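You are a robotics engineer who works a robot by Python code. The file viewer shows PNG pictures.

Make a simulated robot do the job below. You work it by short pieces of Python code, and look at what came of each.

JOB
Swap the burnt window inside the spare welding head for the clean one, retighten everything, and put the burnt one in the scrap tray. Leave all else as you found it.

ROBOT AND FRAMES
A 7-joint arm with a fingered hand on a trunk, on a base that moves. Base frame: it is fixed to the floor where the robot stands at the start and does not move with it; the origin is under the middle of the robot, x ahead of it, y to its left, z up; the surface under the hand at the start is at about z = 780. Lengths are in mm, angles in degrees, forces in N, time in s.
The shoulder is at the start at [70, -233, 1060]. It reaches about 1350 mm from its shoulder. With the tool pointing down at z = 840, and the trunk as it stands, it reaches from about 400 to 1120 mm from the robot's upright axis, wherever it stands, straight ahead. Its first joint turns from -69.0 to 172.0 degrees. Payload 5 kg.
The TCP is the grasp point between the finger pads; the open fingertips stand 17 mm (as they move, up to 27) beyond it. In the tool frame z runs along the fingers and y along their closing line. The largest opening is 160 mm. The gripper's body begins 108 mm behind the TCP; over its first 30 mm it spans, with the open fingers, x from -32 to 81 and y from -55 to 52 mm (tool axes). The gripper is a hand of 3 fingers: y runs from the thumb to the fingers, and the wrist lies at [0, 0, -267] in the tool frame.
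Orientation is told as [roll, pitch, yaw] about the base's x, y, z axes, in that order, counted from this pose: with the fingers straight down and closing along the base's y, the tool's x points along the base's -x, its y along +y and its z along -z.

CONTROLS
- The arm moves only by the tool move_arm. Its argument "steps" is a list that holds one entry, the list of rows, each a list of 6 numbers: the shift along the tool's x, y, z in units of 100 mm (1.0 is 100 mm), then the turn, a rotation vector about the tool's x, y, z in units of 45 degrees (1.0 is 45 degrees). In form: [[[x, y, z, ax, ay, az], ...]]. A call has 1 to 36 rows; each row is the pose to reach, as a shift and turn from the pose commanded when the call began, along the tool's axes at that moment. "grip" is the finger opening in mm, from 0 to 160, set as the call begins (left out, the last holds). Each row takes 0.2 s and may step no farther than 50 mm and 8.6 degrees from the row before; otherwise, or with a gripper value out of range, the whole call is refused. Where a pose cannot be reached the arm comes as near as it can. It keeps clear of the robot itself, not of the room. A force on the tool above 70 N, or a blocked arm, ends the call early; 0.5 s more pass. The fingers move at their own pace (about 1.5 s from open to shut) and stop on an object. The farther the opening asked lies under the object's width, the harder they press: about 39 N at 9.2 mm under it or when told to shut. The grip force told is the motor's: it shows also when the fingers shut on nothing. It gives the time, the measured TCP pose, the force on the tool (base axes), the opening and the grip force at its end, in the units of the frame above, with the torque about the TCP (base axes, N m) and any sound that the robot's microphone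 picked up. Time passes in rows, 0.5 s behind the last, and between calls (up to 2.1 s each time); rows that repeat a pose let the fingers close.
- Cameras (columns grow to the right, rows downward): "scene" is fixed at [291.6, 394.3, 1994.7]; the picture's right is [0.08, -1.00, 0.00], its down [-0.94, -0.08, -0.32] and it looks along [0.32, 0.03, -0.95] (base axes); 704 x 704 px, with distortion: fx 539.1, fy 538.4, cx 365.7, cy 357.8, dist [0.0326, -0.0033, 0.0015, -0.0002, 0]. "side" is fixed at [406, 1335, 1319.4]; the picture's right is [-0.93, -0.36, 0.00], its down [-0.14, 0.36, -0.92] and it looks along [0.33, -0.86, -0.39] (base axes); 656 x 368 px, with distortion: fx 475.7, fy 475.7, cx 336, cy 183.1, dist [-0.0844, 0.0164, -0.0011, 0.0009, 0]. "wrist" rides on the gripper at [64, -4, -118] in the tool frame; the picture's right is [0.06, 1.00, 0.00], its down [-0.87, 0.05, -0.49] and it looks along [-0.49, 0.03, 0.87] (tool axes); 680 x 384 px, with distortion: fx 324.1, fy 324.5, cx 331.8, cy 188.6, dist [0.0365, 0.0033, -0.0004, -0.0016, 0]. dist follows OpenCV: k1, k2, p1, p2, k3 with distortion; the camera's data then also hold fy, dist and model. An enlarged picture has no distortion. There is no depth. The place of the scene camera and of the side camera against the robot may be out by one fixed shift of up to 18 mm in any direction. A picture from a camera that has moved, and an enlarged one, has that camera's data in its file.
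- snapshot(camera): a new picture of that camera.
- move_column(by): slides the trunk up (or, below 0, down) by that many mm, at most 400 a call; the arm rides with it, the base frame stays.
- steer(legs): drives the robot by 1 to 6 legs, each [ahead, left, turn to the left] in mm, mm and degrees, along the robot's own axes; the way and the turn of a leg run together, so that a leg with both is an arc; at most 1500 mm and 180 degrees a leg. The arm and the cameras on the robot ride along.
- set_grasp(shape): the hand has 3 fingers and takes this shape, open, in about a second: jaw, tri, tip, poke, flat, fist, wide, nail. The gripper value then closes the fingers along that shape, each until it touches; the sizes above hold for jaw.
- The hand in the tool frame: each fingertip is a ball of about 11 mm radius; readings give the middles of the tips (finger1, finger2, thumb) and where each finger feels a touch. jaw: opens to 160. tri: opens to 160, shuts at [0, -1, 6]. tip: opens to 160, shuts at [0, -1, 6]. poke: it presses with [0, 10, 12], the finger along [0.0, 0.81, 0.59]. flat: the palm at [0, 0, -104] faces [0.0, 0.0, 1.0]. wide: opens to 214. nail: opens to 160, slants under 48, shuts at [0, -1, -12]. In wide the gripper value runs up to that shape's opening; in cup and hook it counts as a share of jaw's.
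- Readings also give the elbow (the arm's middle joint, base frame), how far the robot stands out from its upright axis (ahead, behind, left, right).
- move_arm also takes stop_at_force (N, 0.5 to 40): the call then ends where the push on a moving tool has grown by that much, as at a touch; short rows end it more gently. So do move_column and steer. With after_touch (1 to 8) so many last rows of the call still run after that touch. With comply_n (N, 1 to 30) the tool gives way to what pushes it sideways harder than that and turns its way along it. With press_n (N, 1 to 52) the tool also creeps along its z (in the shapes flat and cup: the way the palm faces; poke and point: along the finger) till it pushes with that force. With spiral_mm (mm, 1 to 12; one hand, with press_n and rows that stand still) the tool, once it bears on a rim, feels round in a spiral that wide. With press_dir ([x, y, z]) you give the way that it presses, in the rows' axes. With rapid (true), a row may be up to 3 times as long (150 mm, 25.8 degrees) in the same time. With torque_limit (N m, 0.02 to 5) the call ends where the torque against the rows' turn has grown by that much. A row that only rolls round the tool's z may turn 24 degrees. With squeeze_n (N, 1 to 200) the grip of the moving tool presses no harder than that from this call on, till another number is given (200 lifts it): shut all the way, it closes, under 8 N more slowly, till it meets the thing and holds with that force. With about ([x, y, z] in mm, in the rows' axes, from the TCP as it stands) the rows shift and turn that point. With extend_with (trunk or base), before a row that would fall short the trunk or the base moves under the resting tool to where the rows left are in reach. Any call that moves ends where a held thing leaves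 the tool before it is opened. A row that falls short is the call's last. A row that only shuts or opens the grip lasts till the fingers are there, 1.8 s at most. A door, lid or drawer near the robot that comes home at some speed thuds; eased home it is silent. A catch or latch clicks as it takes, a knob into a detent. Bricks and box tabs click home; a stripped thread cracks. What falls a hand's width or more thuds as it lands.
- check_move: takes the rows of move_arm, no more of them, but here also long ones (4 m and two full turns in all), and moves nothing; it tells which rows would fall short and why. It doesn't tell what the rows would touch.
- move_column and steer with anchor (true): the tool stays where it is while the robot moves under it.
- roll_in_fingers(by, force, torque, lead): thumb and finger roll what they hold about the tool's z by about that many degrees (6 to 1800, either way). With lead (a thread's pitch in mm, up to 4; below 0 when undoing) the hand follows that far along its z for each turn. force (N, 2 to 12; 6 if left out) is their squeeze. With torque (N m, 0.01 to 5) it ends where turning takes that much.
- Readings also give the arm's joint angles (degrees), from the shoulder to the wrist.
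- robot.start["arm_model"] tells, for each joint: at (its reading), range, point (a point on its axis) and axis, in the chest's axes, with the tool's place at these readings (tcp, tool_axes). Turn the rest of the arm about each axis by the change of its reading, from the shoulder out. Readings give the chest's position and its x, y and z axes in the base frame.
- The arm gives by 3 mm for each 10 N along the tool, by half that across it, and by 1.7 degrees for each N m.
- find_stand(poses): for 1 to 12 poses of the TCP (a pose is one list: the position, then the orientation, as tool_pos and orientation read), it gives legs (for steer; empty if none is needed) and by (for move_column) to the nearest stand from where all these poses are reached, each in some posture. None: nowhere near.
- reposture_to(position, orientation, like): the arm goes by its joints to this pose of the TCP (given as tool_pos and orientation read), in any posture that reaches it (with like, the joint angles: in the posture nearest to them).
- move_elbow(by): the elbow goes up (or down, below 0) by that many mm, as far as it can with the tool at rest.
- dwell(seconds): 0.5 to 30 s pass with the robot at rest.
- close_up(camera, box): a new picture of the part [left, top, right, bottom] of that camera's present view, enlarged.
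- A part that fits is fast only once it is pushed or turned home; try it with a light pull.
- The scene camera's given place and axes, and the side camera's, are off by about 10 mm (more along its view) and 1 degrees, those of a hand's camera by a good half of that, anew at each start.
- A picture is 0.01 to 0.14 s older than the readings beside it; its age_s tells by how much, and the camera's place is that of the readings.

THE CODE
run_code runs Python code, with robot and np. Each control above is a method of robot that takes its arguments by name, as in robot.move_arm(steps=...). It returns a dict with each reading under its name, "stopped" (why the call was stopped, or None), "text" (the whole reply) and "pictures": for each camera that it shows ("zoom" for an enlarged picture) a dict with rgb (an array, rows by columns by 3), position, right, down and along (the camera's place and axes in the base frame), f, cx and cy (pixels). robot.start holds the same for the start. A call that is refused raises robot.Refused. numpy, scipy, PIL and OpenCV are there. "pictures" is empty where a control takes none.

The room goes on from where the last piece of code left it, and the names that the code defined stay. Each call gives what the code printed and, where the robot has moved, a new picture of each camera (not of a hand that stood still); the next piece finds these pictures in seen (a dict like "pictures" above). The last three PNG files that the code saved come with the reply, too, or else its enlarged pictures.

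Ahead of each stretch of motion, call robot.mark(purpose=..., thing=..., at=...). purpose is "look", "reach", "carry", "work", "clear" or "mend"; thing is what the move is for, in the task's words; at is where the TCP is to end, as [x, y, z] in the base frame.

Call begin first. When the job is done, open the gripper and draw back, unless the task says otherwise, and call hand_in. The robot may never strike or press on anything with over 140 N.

Request:
begin()

```text
The code runs in /workdir/runs/start0.
t: 0.0
tool_pos: [693.1, 31.2, 1062.5]
orientation: [0.0, 0.0, 0.1]
force: [0.0, -0.9, -0.7]
torque: [0.01, 0.03, -0.01]
opening: 160.0
grasp_force: 0.1
shape: jaw
fingertips: [[14.5, 90.4, 7.7], [-15.1, 90.3, 6.8], [0.2, -92.0, 4.5]]
joint angles: [131.6, 16.3, -104.1, 97.5, -83.7, 38.9, 78.4]
elbow: [486.2, -351.3, 1417.4]
trunk travel left (down, up): [-450.0, 490.0]
robot x, y, heading: [-1.6, -3.4, -0.1]
stands out: [753.0, 280.0, 280.0, 439.0]
chest position: [5.0, -2.5, 1058.3]
chest axes: [[1.0, 0.0, -0.0043], [0.0, 1.0, 0.0022], [0.0043, -0.0022, 1.0]]
at 0 s; pictures: scene, wrist, side
```

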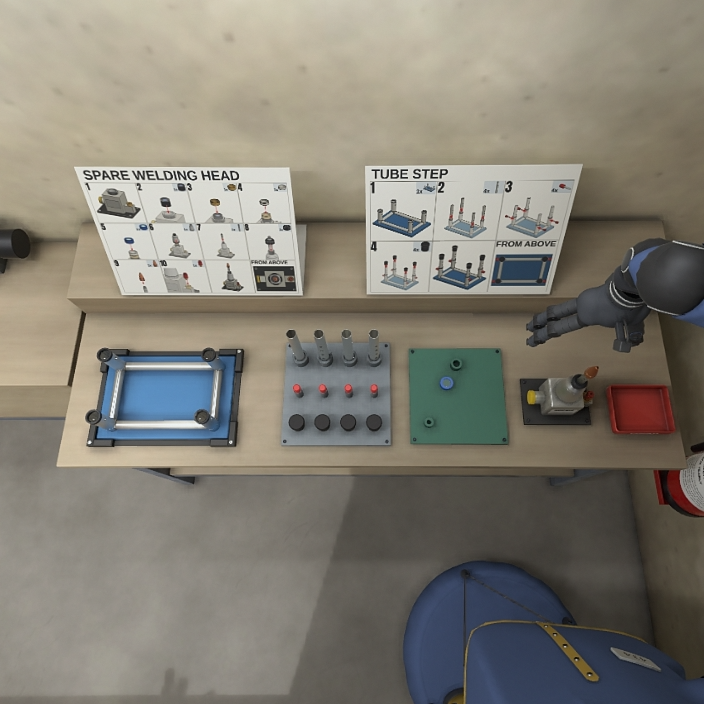

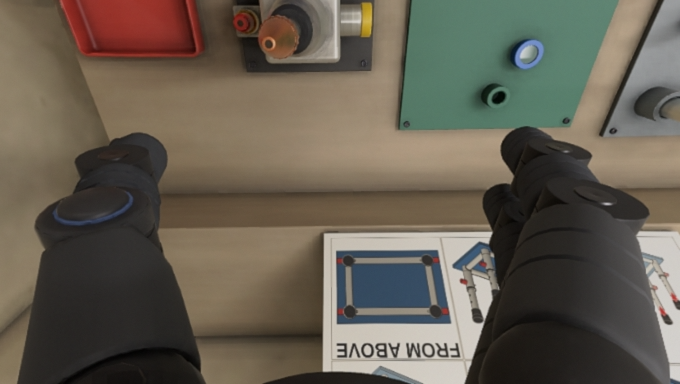

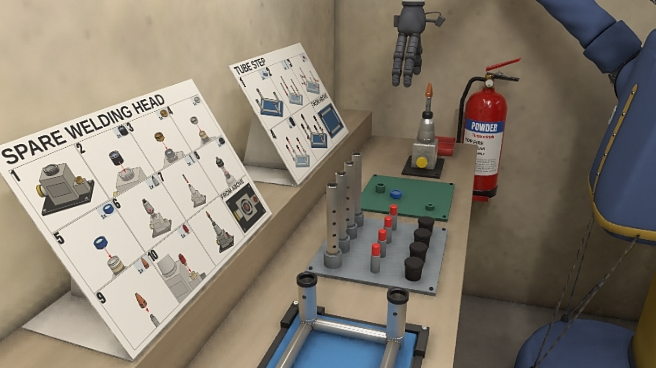

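```python
import numpy as np, cv2
from PIL import Image
print(robot.start.keys())
print(robot.start['arm_model'])
def save(p,name): Image.fromarray(p['rgb']).save(name)
r=robot.close_up(camera='scene', box=[70,160,310,300]); 
z=r['pictures']['zoom']; print(z['rgb'].shape, {k:v for k,v in z.items() if k!='rgb'})
save(z,'a.png')
r=robot.close_up(camera='side', box=[0,75,280,365]); save(r['pictures']['zoom'],'b.png')
r=robot.close_up(camera='scene', box=[500,340,630,440]); save(r['pictures']['zoom'],'c.png')
```

```text
dict_keys(['stopped', 'text', 't', 'tool_pos', 'orientation', 'force', 'torque', 'opening', 'grasp_force', 'shape', 'fingertips', 'joint angles', 'elbow', 'trunk travel left (down, up)', 'robot x, y, heading', 'stands out', 'chest position', 'chest axes', 'pictures', 'arm_model'])
{'at': [131.55, 16.26, -104.13, 97.51, -83.7, 38.91, 78.38], 'range': [[-66.0, 170.0], [-23.0, 147.0], [-147.0, 147.0], [2.0, 144.0], [-84.0, 84.0], [-115.0, 115.0], [-172.0, 172.0]], 'point': [[65.4, -142.9, 1.1], [65.4, -230.9, 1.3], [186.0, -277.8, 109.3], [481.1, -352.2, 360.9], [623.5, 49.0, 348.0], [682.0, 36.8, 275.2], [682.4, 36.6, 220.2]], 'axis': [[0.0, -1.0, 0.0022], [0.6666, -0.0017, -0.7454], [0.7156, -0.2785, 0.6405], [-0.5954, 0.2361, 0.7679], [0.7572, -0.1544, 0.6346], [0.2015, 0.9795, -0.0021], [0.0078, -0.0037, -1.0]], 'slides': [False, False, False, False, False, False, False], 'tcp': [684.1, 35.8, 8.5], 'tool_axes': [[-1.0, 0.0001, -0.0078], [0.0001, 1.0, -0.0037], [0.0078, -0.0037, -1.0]]}
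(704, 704, 3) {'position': array([ 291.6,  394.3, 1994.7]), 'right': array([ 0.0801, -0.9968,  0.    ]), 'down': array([-0.9446, -0.0759, -0.3194]), 'along': array([ 0.3184,  0.0256, -0.9476]), 'f': 1599.1, 'cx': 868.5, 'cy': 730.1, 'age_s': 0.035}
at 0 s; pictures: a.png, b.png, c.png
```

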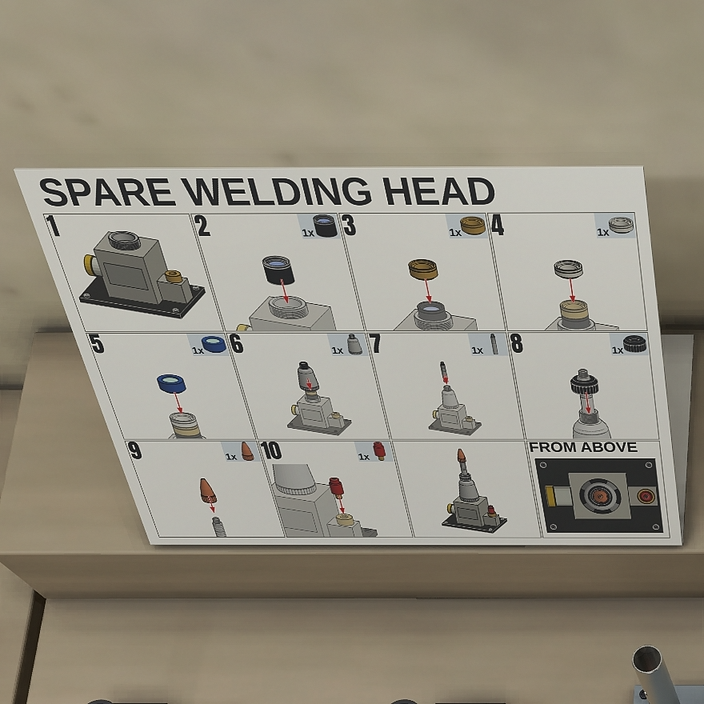

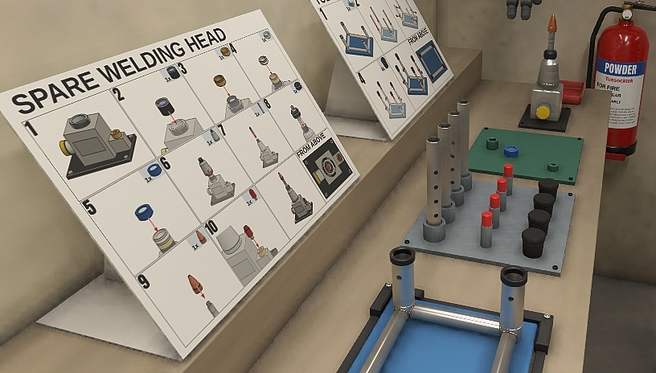

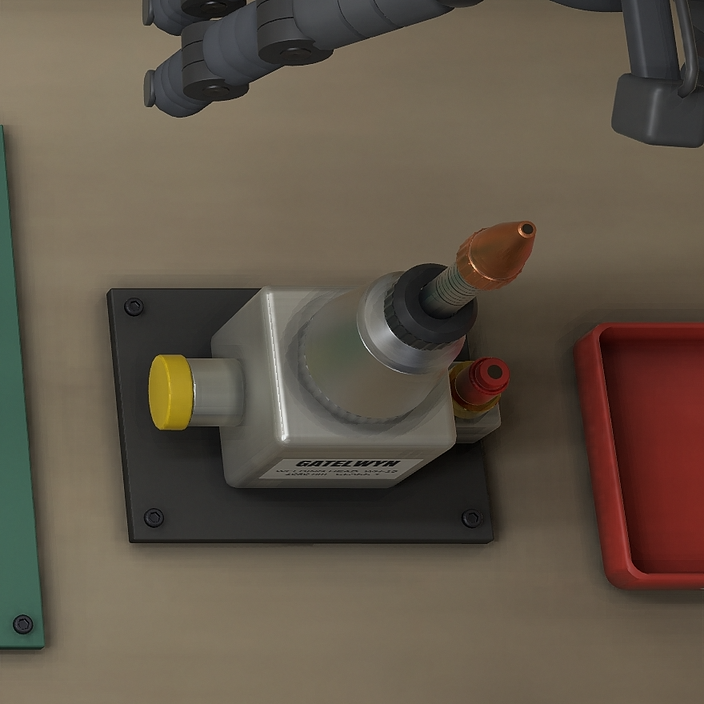

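```python
def zoom(cam,box,name=None):
    r=robot.close_up(camera=cam, box=box); z=r['pictures']['zoom']
    if name: save(z,name)
    return z
zoom('scene',[130,175,215,230],'a.png')
zoom('scene',[205,175,295,230],'b.png')
zoom('scene',[95,215,195,295],'c.png')
```

```text
at 0 s; pictures: a.png, b.png, c.png
```

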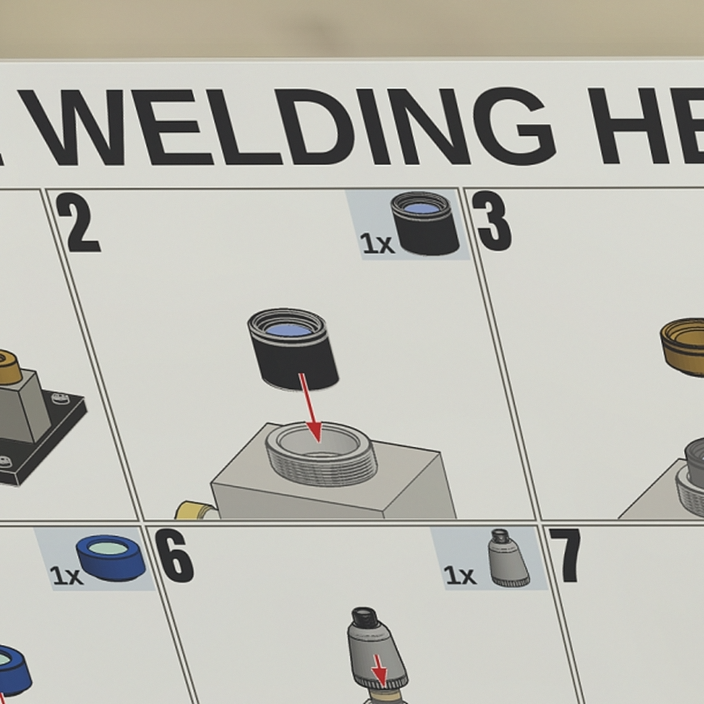

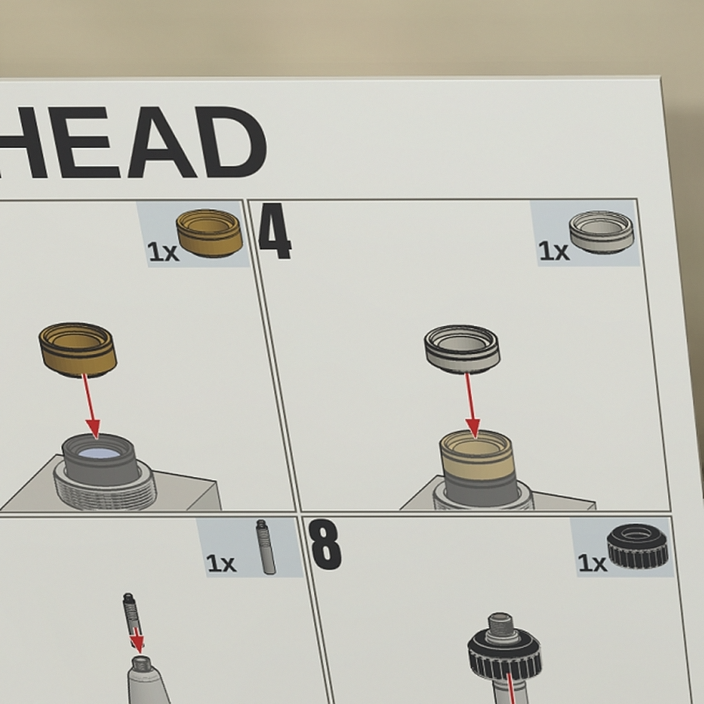

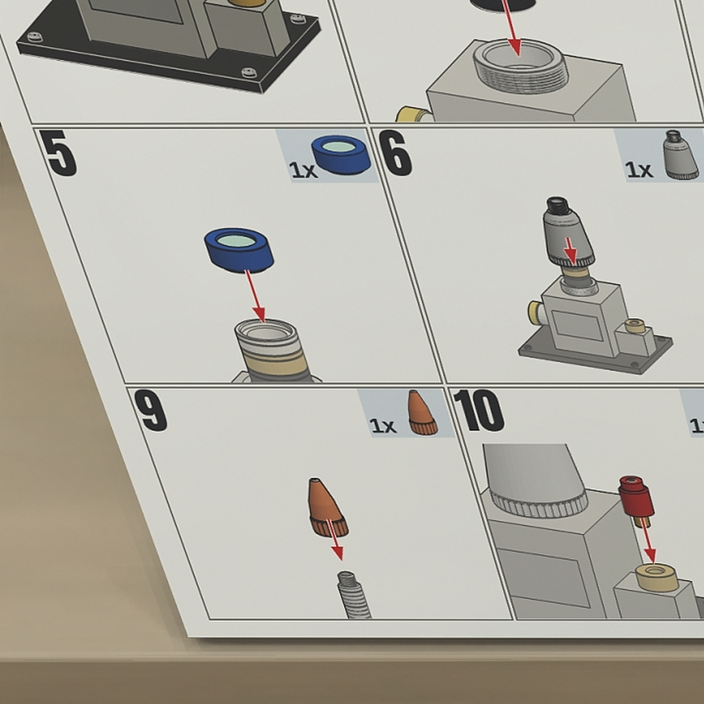

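```python
zoom('scene',[190,215,305,298],'a.png')
zoom('side',[380,75,480,185],'b.png')
zoom('scene',[400,340,520,450],'c.png')
```

```text
at 0 s; pictures: a.png, b.png, c.png
```

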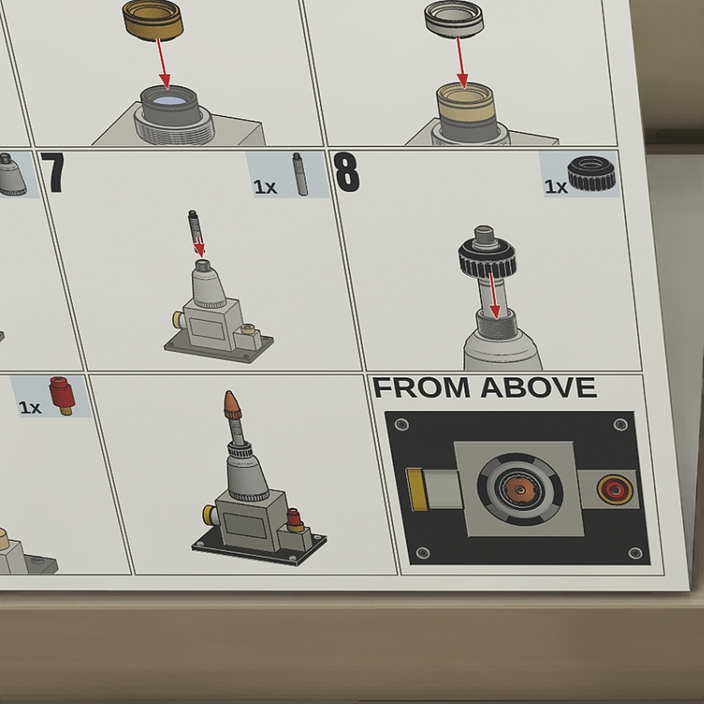

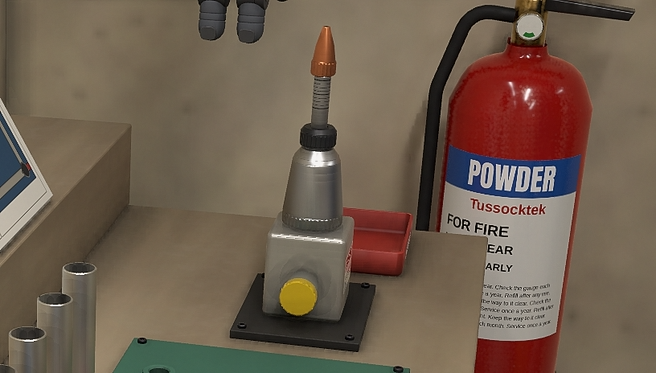

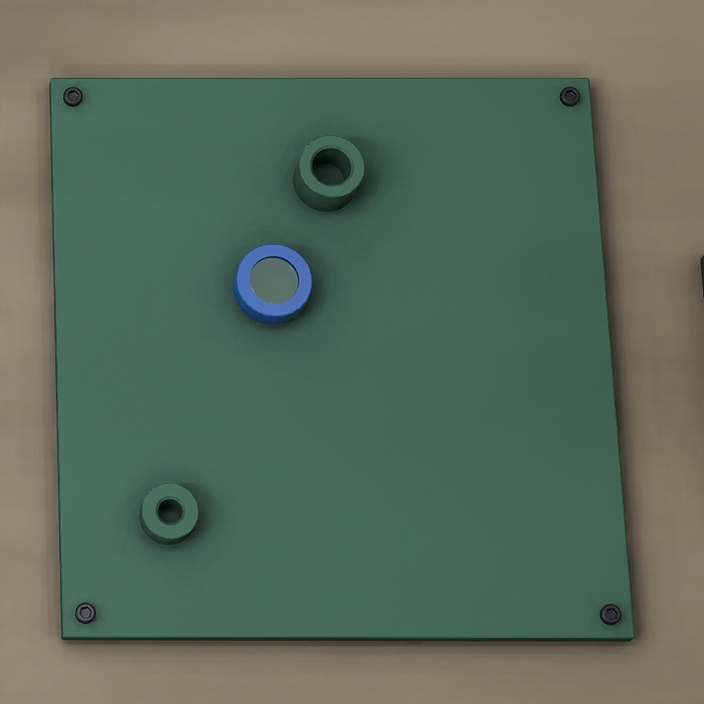

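```python
Z={}
Z['w1']=zoom('wrist',[215,0,385,96],'a.png')
Z['s1']=zoom('side',[370,78,480,140],'b.png')
Z['s2']=zoom('side',[370,120,480,182],'c.png')
for k,z in Z.items(): print(k,z['rgb'].shape,{a:v for a,v in z.items() if a!='rgb'})
print({k:{a:v for a,v in p.items() if a!='rgb'} for k,p in robot.start['pictures'].items()})
```

```text
w1 (385, 680, 3) {'position': array([ 631. ,   26.9, 1178.9]), 'right': array([-6.270e-02,  9.981e-01,  7.000e-04]), 'down': array([0.8692, 0.0543, 0.4916]), 'along': array([ 0.4906,  0.0314, -0.8708]), 'f': 1306.7, 'cx': 466.0, 'cy': 751.7, 'age_s': 0.025}
s1 (373, 656, 3) {'position': array([ 406. , 1335. , 1319.4]), 'right': array([-0.9322, -0.3619,  0.    ]), 'down': array([-0.1409,  0.3629, -0.9211]), 'along': array([ 0.3334, -0.8587, -0.3893]), 'f': 2799.0, 'cx': -200.1, 'cy': 625.8, 'age_s': 0.05}
s2 (373, 656, 3) {'position': array([ 406. , 1335. , 1319.4]), 'right': array([-0.9322, -0.3619,  0.    ]), 'down': array([-0.1409,  0.3629, -0.9211]), 'along': array([ 0.3334, -0.8587, -0.3893]), 'f': 2807.9, 'cx': -200.8, 'cy': 377.2, 'age_s': 0.05}
{'scene': {'position': array([ 291.6,  394.3, 1994.7]), 'right': array([ 0.0801, -0.9968,  0.    ]), 'down': array([-0.9446, -0.0759, -0.3194]), 'along': array([ 0.3184,  0.0256, -0.9476]), 'f': 539.1, 'cx': 365.7, 'cy': 357.8, 'fy': 538.4, 'dist': array([ 0.0326, -0.0033,  0.0015, -0.0002,  0.    ]), 'model': 'radial', 'age_s': 0.035}, 'wrist': {'position': array([ 631. ,   26.9, 1178.9]), 'right': array([-6.270e-02,  9.981e-01,  7.000e-04]), 'down': array([0.8692, 0.0543, 0.4916]), 'along': array([ 0.4906,  0.0314, -0.8708]), 'f': 324.1, 'cx': 331.8, 'cy': 188.6, 'fy': 324.5, 'dist': array([ 0.0365,  0.0033, -0.0004, -0.0016,  0.    ]), 'model': 'radial', 'age_s': 0.025}, 'side': {'position':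 array([ 406. , 1335. , 1319.4]), 'right': array([-0.9322, -0.3619,  0.    ]), 'down': array([-0.1409,  0.3629, -0.9211]), 'along': array([ 0.3334, -0.8587, -0.3893]), 'f': 475.7, 'cx': 336.0, 'cy': 183.1, 'fy': 475.7, 'dist': array([-0.0844,  0.0164, -0.0011,  0.0009,  0.    ]), 'model': 'radial', 'age_s': 0.05}}
at 0 s; pictures: a.png, b.png, c.png
```

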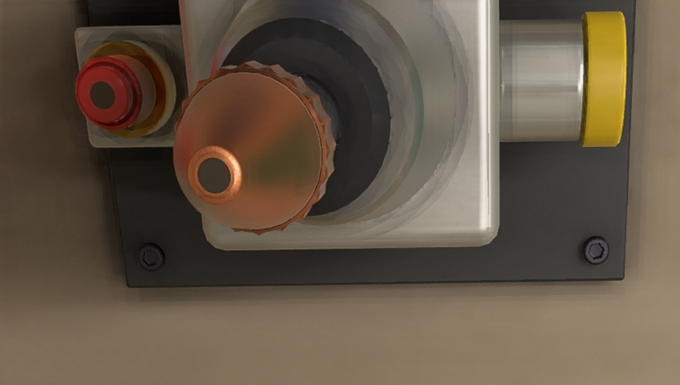

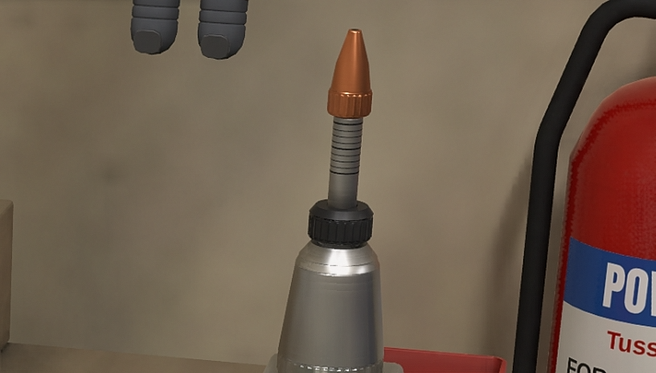

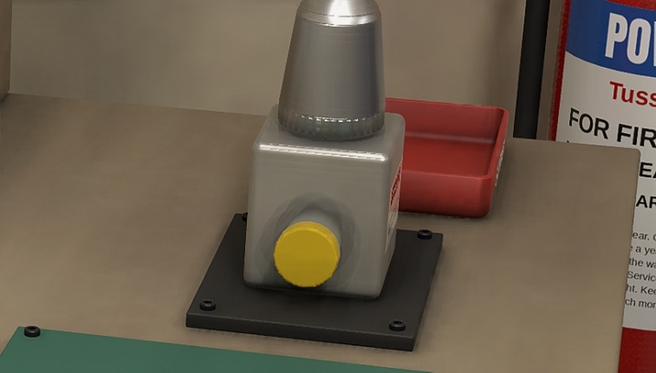

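```python
Z['c1']=zoom('scene',[500,340,630,440])
Z['c2']=zoom('scene',[400,340,520,450])
Z['w2']=zoom('wrist',[420,20,590,135],'a.png')
Z['s3']=zoom('side',[355,165,465,227],'b.png')
Z['w3']=zoom('wrist',[50,0,220,96],'c.png')
def ray(p,u,v):
    if 'dist' in p:
        K=np.array([[p['f'],0,p['cx']],[0,p.get('fy',p['f']),p['cy']],[0,0,1]])
        x,y=cv2.undistortPoints(np.array([[[u,v]]],float),K,np.array(p['dist']))[0,0]
    else:
        x,y=(u-p['cx'])/p['f'],(v-p['cy'])/p['f']
    d=p['along']+x*p['right']+y*p['down']
    return np.array(p['position'],float),d/np.linalg.norm(d)
def tri(*obs):
    A=np.zeros((3,3));b=np.zeros(3);R=[]
    for p,u,v in obs:
        o,d=ray(p,u,v);M=np.eye(3)-np.outer(d,d);A+=M;b+=M@o;R.append((o,M))
    X=np.linalg.solve(A,b)
    return X.round(1),[round(float(np.linalg.norm(M@(X-o))),1) for o,M in R]
def onz(p,u,v,z):
    o,d=ray(p,u,v);return (o+d*(z-o[2])/d[2]).round(1)
def proj(p,X):
    q=np.array(X,float)-p['position'];c=np.array([q@p['right'],q@p['down'],q@p['along']])
    if 'dist' in p:
        K=np.array([[p['f'],0,p['cx']],[0,p.get('fy',p['f']),p['cy']],[0,0,1]])
        return cv2.projectPoints(c[None],np.zeros(3),np.zeros(3),K,np.array(p['dist']))[0][0,0]
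    return np.array([p['cx']+p['f']*c[0]/c[2],p['cy']+p['f']*c[1]/c[2]])
print('tip',tri((Z['c1'],527,229),(Z['w1'],213,175),(Z['s1'],355,31)))
print('tip cw',tri((Z['c1'],527,229),(Z['w1'],213,175)))
print('tip sw',tri((Z['s1'],355,31),(Z['w1'],213,175)))
print('screw far-left',tri((Z['c1'],134,306),(Z['w1'],596,250),(Z['s2'],207,303)))
print('screw near-left',tri((Z['c1'],154,517),(Z['s2'],397,323)))
print('screw near-right',tri((Z['c1'],471,518),(Z['s2'],425,233)))
print('red',tri((Z['c1'],494,371),(Z['w1'],102,94)))
```

```text
tip (array([ 635.8,    3.5, 1060.7]), [14.9, 8.7, 6.7])
tip cw (array([ 640.5,   -6.7, 1024.7]), [10.3, 10.3])
tip sw (array([ 642.4,    7.2, 1064.4]), [1.2, 1.2])
screw far-left (array([676.5,  63. , 812.8]), [15.1, 6.7, 8.5])
screw near-left (array([582.7,  54.8, 812.9]), [10.4, 10.4])
screw near-right (array([591.6, -73.1, 814.8]), [9.9, 9.9])
red (array([646.5, -69.5, 827.7]), [12.1, 12.1])
at 0 s; pictures: a.png, b.png, c.png
```

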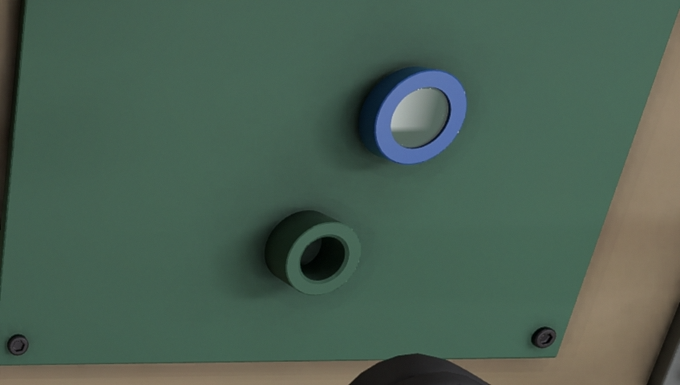

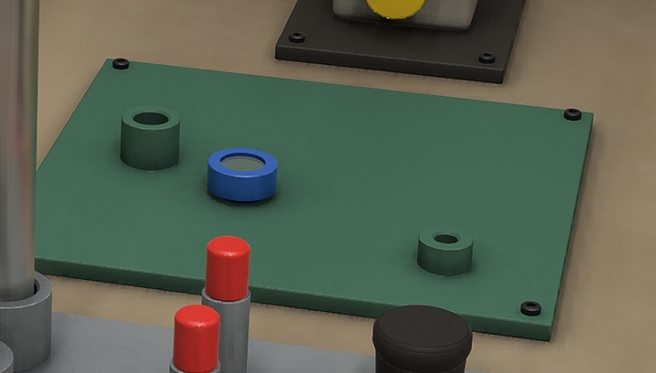

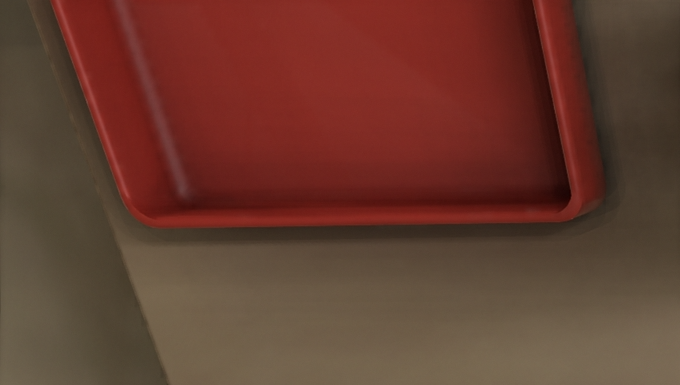

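```python
Z['c3']=zoom('scene',[515,275,655,375],'a.png')
Z['s4']=zoom('side',[360,20,470,100],'b.png')
Z['c4']=zoom('scene',[590,360,700,460],'c.png')
```

```text
at 0 s; pictures: a.png, b.png, c.png
```

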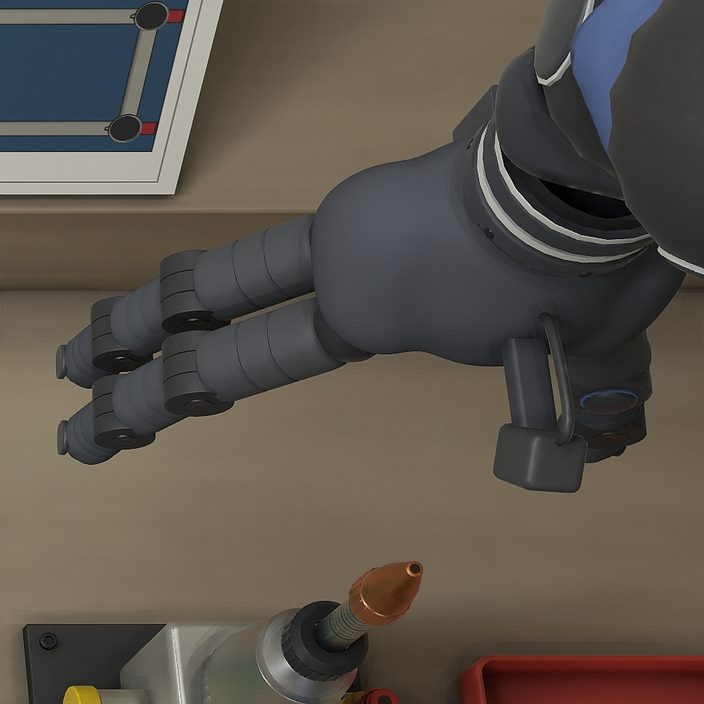

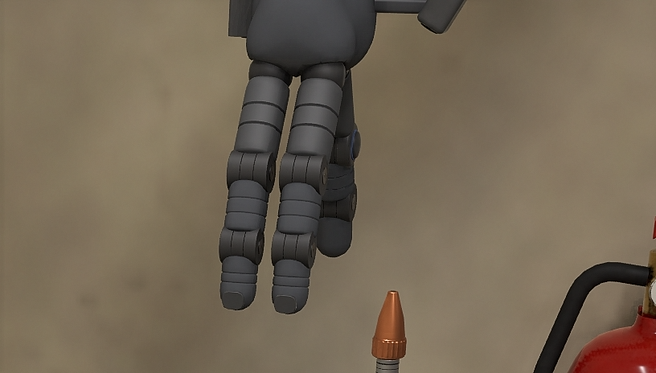

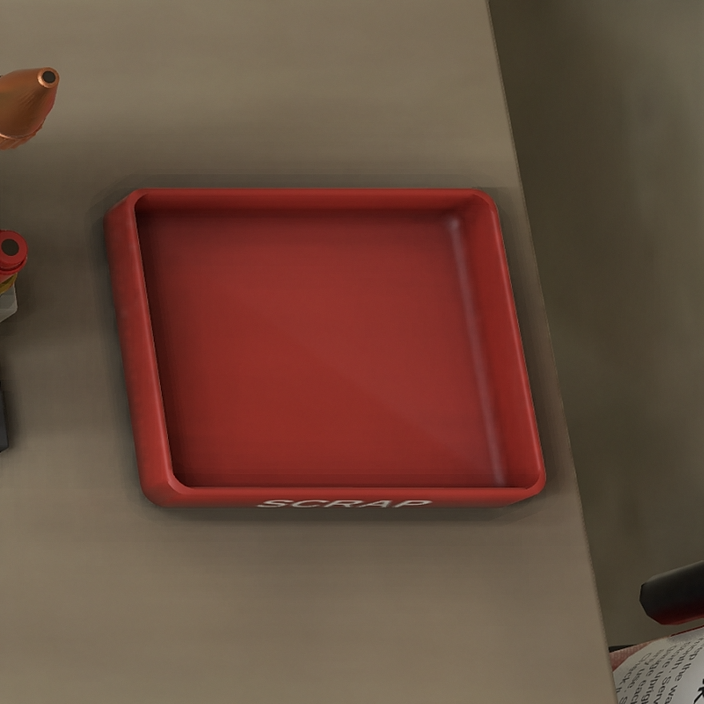

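```python
from scipy.optimize import least_squares
from scipy.spatial.transform import Rotation as Rot
def Rtool(o): return Rot.from_euler('xyz',o,degrees=True).as_matrix()@np.diag([-1.,1,-1])
st=robot.start
R0=Rtool(st['orientation']);P0=np.array(st['tool_pos'])
ft=[P0+R0@np.array(f) for f in st['fingertips']]
print(ft)
Z['W0']=st['pictures']['wrist']
camof=lambda k:{'c':0,'s':1,'w':2,'W':2}[k[0]]
def corr(p,c):
    # c: shift (cam axes) and rotvec (cam axes)
    B=np.array([p['right'],p['down'],p['along']]).T
    B2=B@Rot.from_rotvec(np.radians(c[3:])).as_matrix()
    q=dict(p);q['position']=p['position']+B@c[:3];q['right'],q['down'],q['along']=B2.T
    return q
OBS={
'tip':[('c1',527,229),('w1',213,175),('s1',355,31)],
'hFL':[('c1',134,306),('w1',596,250),('s2',207,303),('s3',297,37)],
'hFR':[('w1',150,257),('s2',246,216)],
'hNL':[('c1',154,517),('s2',397,323),('s3',487,58)],
'hNR':[('c1',471,518),('s2',425,233)],
'red':[('c1',494,371),('w1',102,94)],
'mFR':[('c2',570,96),('w2',18,344),('s3',121,62),('s2',32,329)],
'mFL':[('c2',73,96),('w2',543,337)],
'mNR':[('c2',610,614),('s3',572,113)],
'mNL':[('c2',85,613),('s3',531,307)],
'big':[('c2',331,166),('w2',324,258),('s3',151,118)],
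'small':[('c2',170,511),('s3',446,239)],
'win':[('c2',274,280),('w2',421,117),('s3',243,160)],
}
KN=[(ft[0],'c3',87,438,4),(ft[1],'c3',85,363,4),(ft[0],'s4',290,295,2),(ft[1],'s4',238,291,2),(ft[2],'s4',334,240,2),
    (ft[2],'W0',137,160,3),(ft[0],'W0',528,152,3),(ft[1],'W0',506,207,3)]
def BA(OBS,KN,extra=None):
    names=list(OBS)
    X0=np.array([tri(*[(Z[k],u,v) for k,u,v in OBS[n]])[0] for n in names])
    def res(x):
        C=x[:18].reshape(3,6);X=x[18:].reshape(-1,3);r=[]
        cc={k:corr(Z[k],C[camof(k)]) for k in Z}
        for n,P in zip(names,X):
            for k,u,v in OBS[n]: r+=list((proj(cc[k],P)-[u,v])/1.5)
        for P,k,u,v,s in KN: r+=list((proj(cc[k],P)-[u,v])/s)
        r+=list(C[0]/[14,14,18,1,1,1])+list(C[1]/[14,14,18,1,1,1])+list(C[2]/[4,4,5,.6,.6,.6])
        D=dict(zip(names,X))
        for g in (['hFL','hFR','hNL','hNR'],['mFR','mFL','mNR','mNL']):
            zs=np.array([D[a][2] for a in g]);r+=list((zs-zs.mean())/0.3)
        if extra: r+=extra(D)
        return np.array(r)
    s=least_squares(res,np.r_[np.zeros(18),X0.ravel()])
    C=s.x[:18].reshape(3,6);X=dict(zip(names,s.x[18:].reshape(-1,3)))
    sd=np.sqrt(np.diag(np.linalg.inv(s.jac.T@s.jac)))
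    print('cost',s.cost);print(C.round(2))
    for i,n in enumerate(names): print(n,X[n].round(1),sd[18+3*i:21+3*i].round(1))
    return C,X,s
C,X,s=BA(OBS,KN)
print(s.fun.round(1))
```

```text
[array([ 678.4422444 ,  121.57455505, 1054.8       ]), array([ 708.04237385,  121.52621692, 1055.7       ]), array([ 693.06057051,  -60.80020894, 1058.        ])]
cost 16.396474173661048
[[  7.66  -8.85  -7.7    0.4   -0.91   0.39]
 [  3.94  14.8    9.96  -0.36  -0.12  -0.02]
 [ -0.55   2.61 -19.25  -0.17  -0.06   0.09]]
tip [ 641.8   -1.4 1037.2] [0.7 0.9 1. ]
hFL [682.6  67.8 791.5] [1.2 1.4 2.3]
hFR [692.8 -62.6 791.6] [1.4 1.9 2.3]
hNL [591.   61.  791.6] [1.3 1.7 2.3]
hNR [600.4 -69.6 791.6] [1.4 2.  2.3]
red [646.4 -58.5 852.9] [1.2 1.9 4.1]
mFR [752.5 130.8 791.3] [1.4 1.6 2.3]
mFL [737.7 330.9 791.2] [1.8 2.7 2.3]
mNR [542.3 115.5 791.3] [1.5 1.7 2.3]
mNL [527.4 315.9 791.2] [2.1 2.4 2.3]
big [709.5 228.7 808.5] [1.3 1.9 2.2]
small [567.7 285.7 800.1] [1.8 2.2 2.3]
win [662.2 248.9 804.2] [1.4 2.  2.2]
[ 0.2  0.3  0.1  0.1  0.3  0.  -0.1 -0.3 -0.  -0.6 -0.1  0.5 -0.5 -1.
  0.   0.3  0.6  0.1 -0.   0.2 -0.1  1.  -0.1 -1.2  0.2  0.3 -0.4  0.5
 -0.4 -0.3 -0.3 -0.1 -0.1 -0.2 -0.2  0.1  0.1 -0.1  0.2  0.6  0.3  0.2
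  0.3  0.3  0.1 -0.1  0.1  0.2 -0.1  0.   0.  -0.3 -0.3  0.2 -0.2  0.1
  0.1 -0.2 -0.   0.1 -0.1 -0.   0.3 -0.1  0.2  0.1  0.2  0.3  0.1 -0.5
  0.4 -0.6 -0.4  0.9  0.2  0.3  0.  -1.7 -0.6  0.   0.2 -0.5  0.7 -0.7
  0.5 -0.6 -0.4  0.4 -0.9  0.4  0.3  1.1  0.6 -0.4 -0.1 -0.  -0.1  0.7
 -3.9 -0.3 -0.1  0.2 -0.1 -0.  -0.   0.2  0.2 -0.1  0.1 -0.1]
at 0 s; pictures: none, as the robot has not moved
```

```python
Z['w4']=zoom('wrist',[50,110,220,206],'a.png')
Z['w5']=zoom('wrist',[450,115,660,235],'b.png')
for k,i in (('w4',2),('w5',0),('w5',1)):
    print(k,proj(Z[k],ft[i]),proj(corr(Z[k],C[2]),ft[i]),Z[k]['f'])
def ring(im,p,Xc,r,n=None,col=(0,255,0)):
    n=np.array([0,0,1.]) if n is None else np.array(n,float)/np.linalg.norm(n)
    a=np.cross(n,[1,0.1,0]);a/=np.linalg.norm(a);b=np.cross(n,a)
    for t in np.linspace(0,2*np.pi,72,endpoint=False):
        u,v=proj(p,np.array(Xc)+r*(np.cos(t)*a+np.sin(t)*b))
        if 0<=u<im.shape[1]-1 and 0<=v<im.shape[0]-1: im[int(round(v)),int(round(u))]=col
for k,ii,nm in (('w4',[2],'a.png'),('w5',[0,1],'b.png')):
    im=np.clip(Z[k]['rgb']*1.8,0,255).astype(np.uint8)
    for i in ii:
        p=corr(Z[k],C[2]);ring(im,p,ft[i],11,ft[i]-p['position'])
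        p=Z[k];ring(im,p,ft[i],11,ft[i]-p['position'],(255,0,0))
    Image.fromarray(im).save(nm)
```

```text
w4 [214.26335075 213.81672733] [334.43993511 201.51311382] 1310.9
w5 [349.72295808 121.85545986] [265.61390947 114.16706834] 1046.1
w5 [270.20001802 317.32762622] [202.16468561 287.66285901] 1046.1
at 0 s; pictures: a.png, b.png
```

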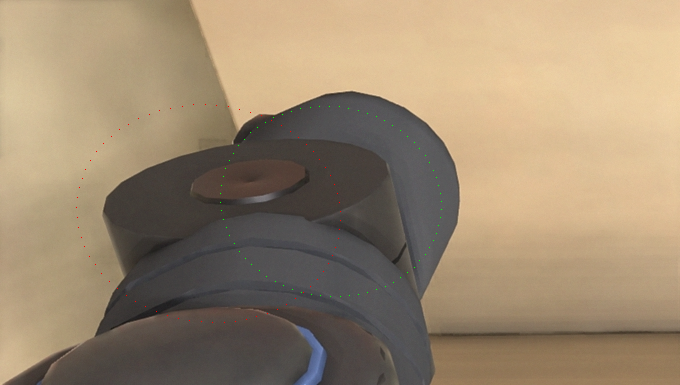

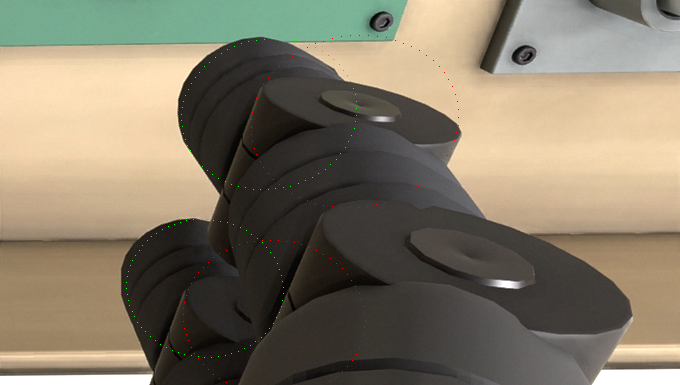

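```python
CC={k:corr(Z[k],C[camof(k)]) for k in Z}
AX=np.array([641.8,-1.3])
def prof(p,u,v,ax=AX):
    o,d=ray(p,u,v);t=((ax-o[:2])@d[:2])/(d[:2]@d[:2]);P=o+t*d
    n=np.array([-d[1],d[0]]);n/=np.linalg.norm(n)
    return round(P[2],1),round((P[:2]-ax)@n,1)
for nm,k,pts in [('noz top','s1',[(348,31),(362,31)]),('noz knurl top','s1',[(329,91),(372,94)]),('noz bot','s1',[(327,108),(371,111)]),
  ('tube','s1',[(332,150),(360,152)]),('nut top','s1',[(309,210),(373,213)]),('nut bot','s1',[(308,234),(372,237)]),
  ('cone sh','s1',[(295,262),(380,266)]),('cone low','s2',[(279,110),(385,115)]),('cone bot','s2',[(278,121),(384,126)])]:
    print(nm,[prof(CC[k],*q) for q in pts])
im=cv2.resize(Z['s1']['rgb'][0:373,250:430],None,fx=3,fy=3,interpolation=cv2.INTER_CUBIC);Image.fromarray(im).save('a.png')
im=cv2.resize(Z['s2']['rgb'][0:200,230:430],None,fx=4,fy=4,interpolation=cv2.INTER_CUBIC);Image.fromarray(im).save('b.png')
im=cv2.resize(Z['s3']['rgb'][90:220,100:300],None,fx=4,fy=4,interpolation=cv2.INTER_CUBIC);Image.fromarray(im).save('c.png')
wa=X['win'][:2]
for q in [(208,161),(277,161),(208,187),(277,188)]: print('win',prof(CC['s3'],*q,ax=wa))
for q in [(122,118),(180,119),(121,155),(179,156)]: print('big',prof(CC['s3'],*q,ax=X['big'][:2]))
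for q in [(134,190),(497,190),(546,492),(172,492)]: print('tray',onz(CC['c4'],*q,808))
for q in [(50,78),(590,78),(634,638),(62,638)]: print('mat',onz(CC['c2'],*q,788))
```

```text
noz top [(np.float64(1037.1), np.float64(3.5)), (np.float64(1037.3), np.float64(-3.0))]
noz knurl top [(np.float64(1008.3), np.float64(10.2)), (np.float64(1007.7), np.float64(-10.0))]
noz bot [(np.float64(1000.1), np.float64(10.6)), (np.float64(999.5), np.float64(-10.2))]
tube [(np.float64(979.8), np.float64(6.7)), (np.float64(979.5), np.float64(-6.5))]
nut top [(np.float64(949.9), np.float64(15.6)), (np.float64(949.9), np.float64(-15.0))]
nut bot [(np.float64(937.9), np.float64(15.2)), (np.float64(938.0), np.float64(-15.5))]
cone sh [(np.float64(923.6), np.float64(20.5)), (np.float64(923.8), np.float64(-20.4))]
cone low [(np.float64(873.4), np.float64(25.3)), (np.float64(874.0), np.float64(-26.3))]
cone bot [(np.float64(867.7), np.float64(25.4)), (np.float64(868.3), np.float64(-26.3))]
win (np.float64(803.1), np.float64(15.1))
win (np.float64(804.9), np.float64(-14.2))
win (np.float64(790.8), np.float64(14.5))
win (np.float64(792.2), np.float64(-14.9))
big (np.float64(807.9), np.float64(12.8))
big (np.float64(808.5), np.float64(-12.6))
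big (np.float64(790.1), np.float64(12.7))
big (np.float64(790.7), np.float64(-12.9))
tray [ 683.7 -120.6  808. ]
tray [ 693.  -246.4  808. ]
tray [ 586.3 -252.2  808. ]
tray [ 576.8 -126.3  808. ]
mat [746.2 340.7 788. ]
mat [762.1 122.  788. ]
mat [534.3 105.7 788. ]
mat [517.8 323.9 788. ]
at 0 s; pictures: a.png, b.png, c.png
```

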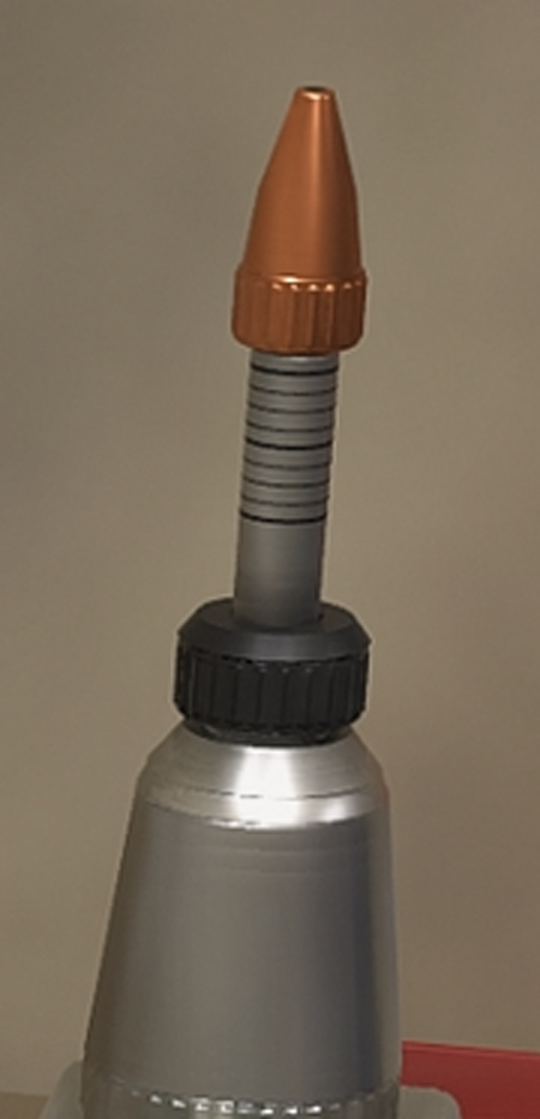

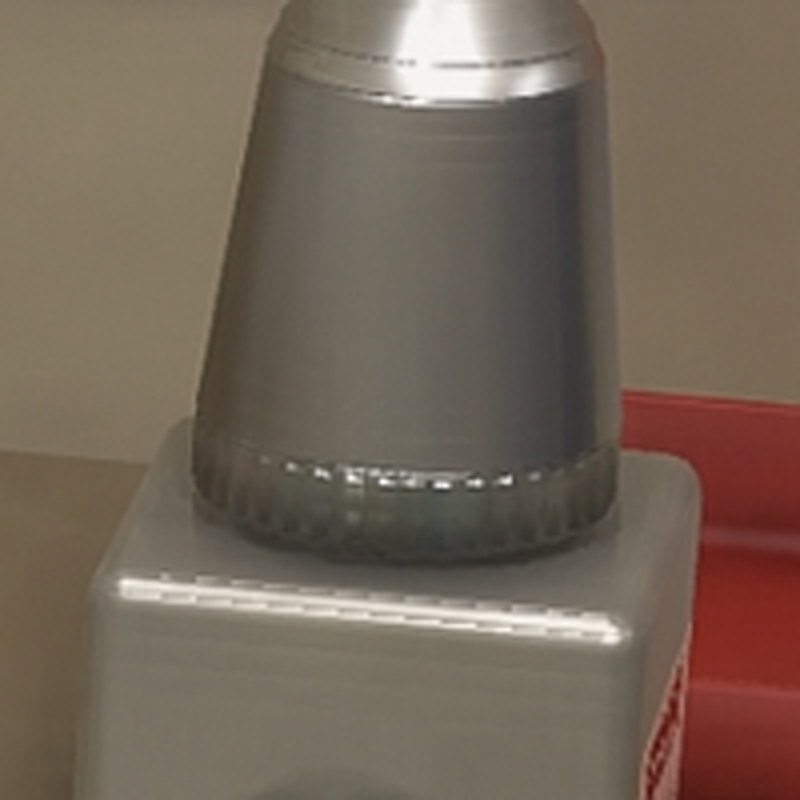

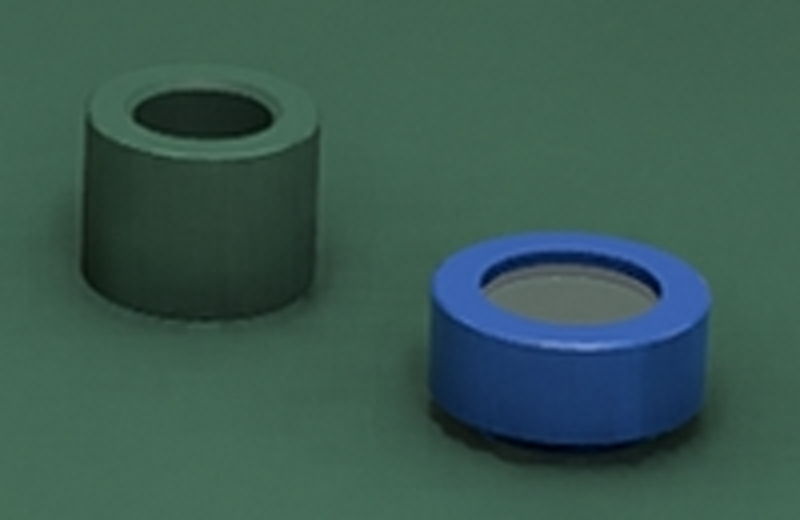

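```python
S={'r':robot.start}
CMD={'p':np.array(st['tool_pos'],float),'R':Rtool(st['orientation'])}
LOG=[]
def show(r):
    print({k:r.get(k) for k in ('t','stopped','tool_pos','orientation','force','torque','opening','grasp_force','fingertips','joint angles')})
    ex=[l for l in r['text'].split('\n') if not any(l.startswith(k) for k in ('t:','tool_pos','orientation','force:','torque:','opening','grasp_force','fingertips','joint angles','elbow','trunk travel','robot x','stands out','chest','shape'))]
    if ex: print('  ',' | '.join(ex))
def sync(r=None):
    r=r or S['r'];CMD['p']=np.array(r['tool_pos'],float);CMD['R']=Rtool(r['orientation'])
def rows_of(poses):
    out=[];prev=np.zeros(3)
    for p,R in poses:
        d=CMD['R'].T@(np.array(p,float)-CMD['p'])
        rv=Rot.from_matrix(CMD['R'].T@R).as_rotvec();a=np.linalg.norm(rv)
        if a>1e-6:
            c=[rv+k*2*np.pi*rv/a for k in (-1,0,1)];rv=min(c,key=lambda v:np.linalg.norm(v-prev))
        prev=rv
        out.append([float(v) for v in np.r_[d/100,np.degrees(rv)/45]])
    return out
def Ry(y): return Rtool([0,0,y])
def run(poses,quiet=False,**kw):
    r=robot.move_arm(steps=[rows_of(poses)],**kw);S['r']=r;LOG.append(r)
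    if r['stopped'] or 'press_n' in kw or 'comply_n' in kw: sync(r)
    else: CMD['p']=np.array(poses[-1][0],float);CMD['R']=poses[-1][1]
    if not quiet: show(r)
    return r
def ease(n,k=0.3):
    t=(np.arange(n)+.5)/n;v=np.minimum(1,np.minimum(t,1-t)/k+0.15);s=np.cumsum(v);return s/s[-1]
def line(p0,y0,p1,y1,n):
    p0=np.array(p0,float);p1=np.array(p1,float)
    return [(p0+(p1-p0)*s,Ry(y0+(y1-y0)*s)) for s in ease(n)]
def chk(poses):
    r=robot.check_move(steps=[rows_of(poses)]);print(r['text'])
chk([([642,-1,1050],Ry(-40)),([642,-1,1030],Ry(-80)),([642,-1,936],Ry(-80)),([642,-1,936],Ry(0)),([642,-1,936],Ry(80)),([642,-1,936],Ry(160)),([642,-1,936],Ry(235))])
chk([([642,-1,1050],Ry(-50)),([642,-1,1030],Ry(-100)),([642,-1,936],Ry(-100))])
chk([([642,-1,1020],Ry(0)),([600,170,1000],Ry(0)),([600,170,860],Ry(0)),([662,249,800],Ry(0)),([635,-186,900],Ry(0)),([635,-186,805],Ry(0))])
```

```text
every row is in reach
fingertips at the last pose, as now bent (base frame): [[723.0, -40.0, 929.0], [706.0, -64.0, 929.0], [566.0, 53.0, 931.0]]
would fall short: row 2, 3 (row 2: joint 5, 7 at its end (1 is at the shoulder); short by 5.0 mm and 12.0 degrees; another posture of the arm reaches the last pose; with extend_with the robot looks for a place from which the rows are in reach)
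fingertips at the last pose, as now bent (base frame): [[732.0, -1.0, 929.0], [727.0, -31.0, 929.0], [550.0, 16.0, 931.0]]
every row is in reach
fingertips at the last pose, as now bent (base frame): [[619.0, -95.0, 798.0], [649.0, -95.0, 798.0], [634.0, -277.0, 800.0]]
at 0 s; pictures: scene, wrist, side
```

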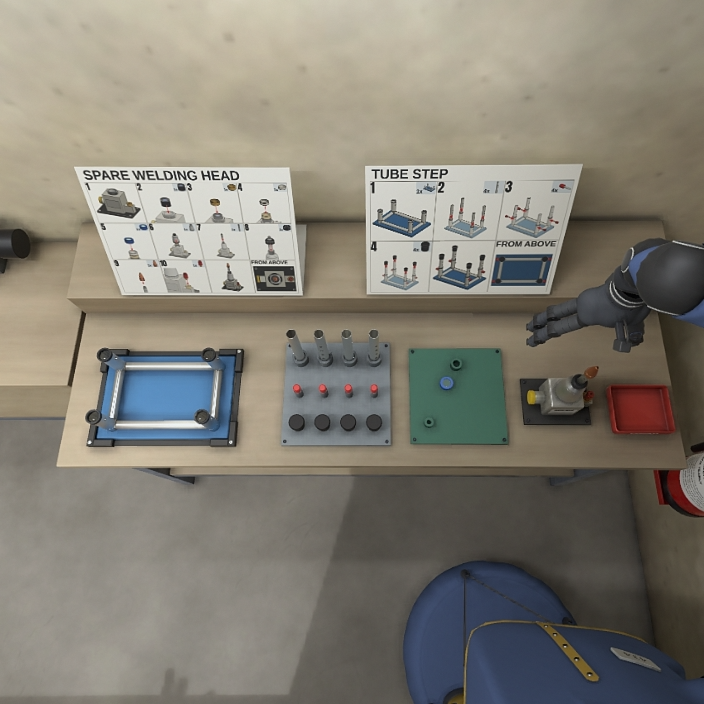

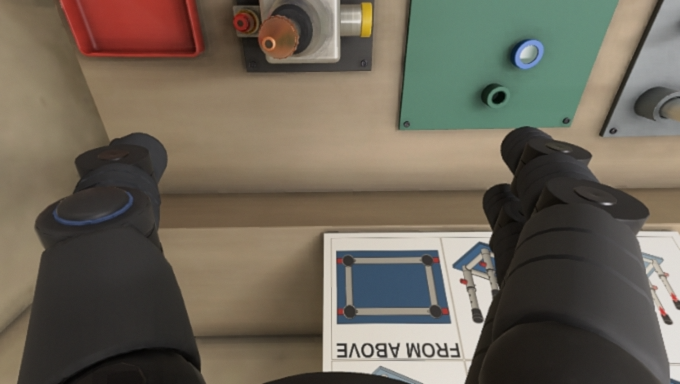

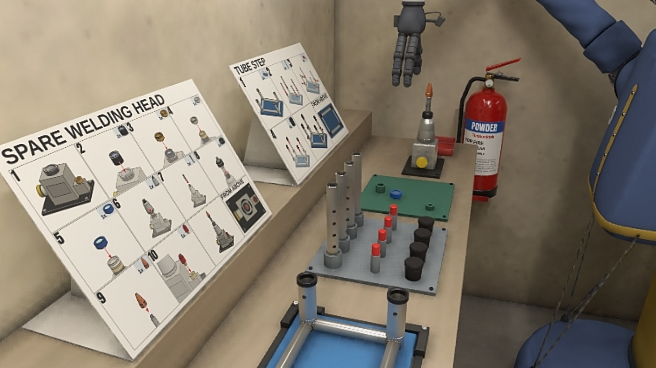

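```python
def bez(ctrl,y0,y1,n,yend=1.0):
    ctrl=[np.array(c,float) for c in ctrl];out=[]
    for s in ease(n):
        c=ctrl
        while len(c)>1: c=[a+(b-a)*s for a,b in zip(c,c[1:])]
        out.append((c[0],Ry(y0+(y1-y0)*min(1,s/yend))))
    return out
robot.mark(purpose='reach',thing='cone of the spare welding head',at=[642,-1,940])
P=bez([CMD['p'],[641.8,-1.3,1066],[641.8,-1.3,1055],[641.8,-1.3,990]],0.1,-76,13)
r=run(P,grip=66)
Z['w6']=zoom('wrist',[230,0,450,260],'a.png')
Z['s5']=zoom('side',[360,30,500,150],'b.png')
```

```text
{'t': 3.1, 'stopped': None, 'tool_pos': [641.6, -0.6, 990.1], 'orientation': [0.1, 0.0, -76.3], 'force': [0.3, 0.4, 0.2], 'torque': [0.0, 0.0, -0.01], 'opening': 65.4, 'grasp_force': 0.0, 'fingertips': [[15.5, 42.8, 7.4], [-14.1, 43.3, 7.6], [0.4, -43.7, 5.7]], 'joint angles': [134.2, 20.6, -110.8, 111.8, -70.7, 36.4, 166.1]}
   joints allow a turn about the tool's z of: [0.0, -350.0]
at 3 s; pictures: scene, wrist, side, a.png, b.png
```

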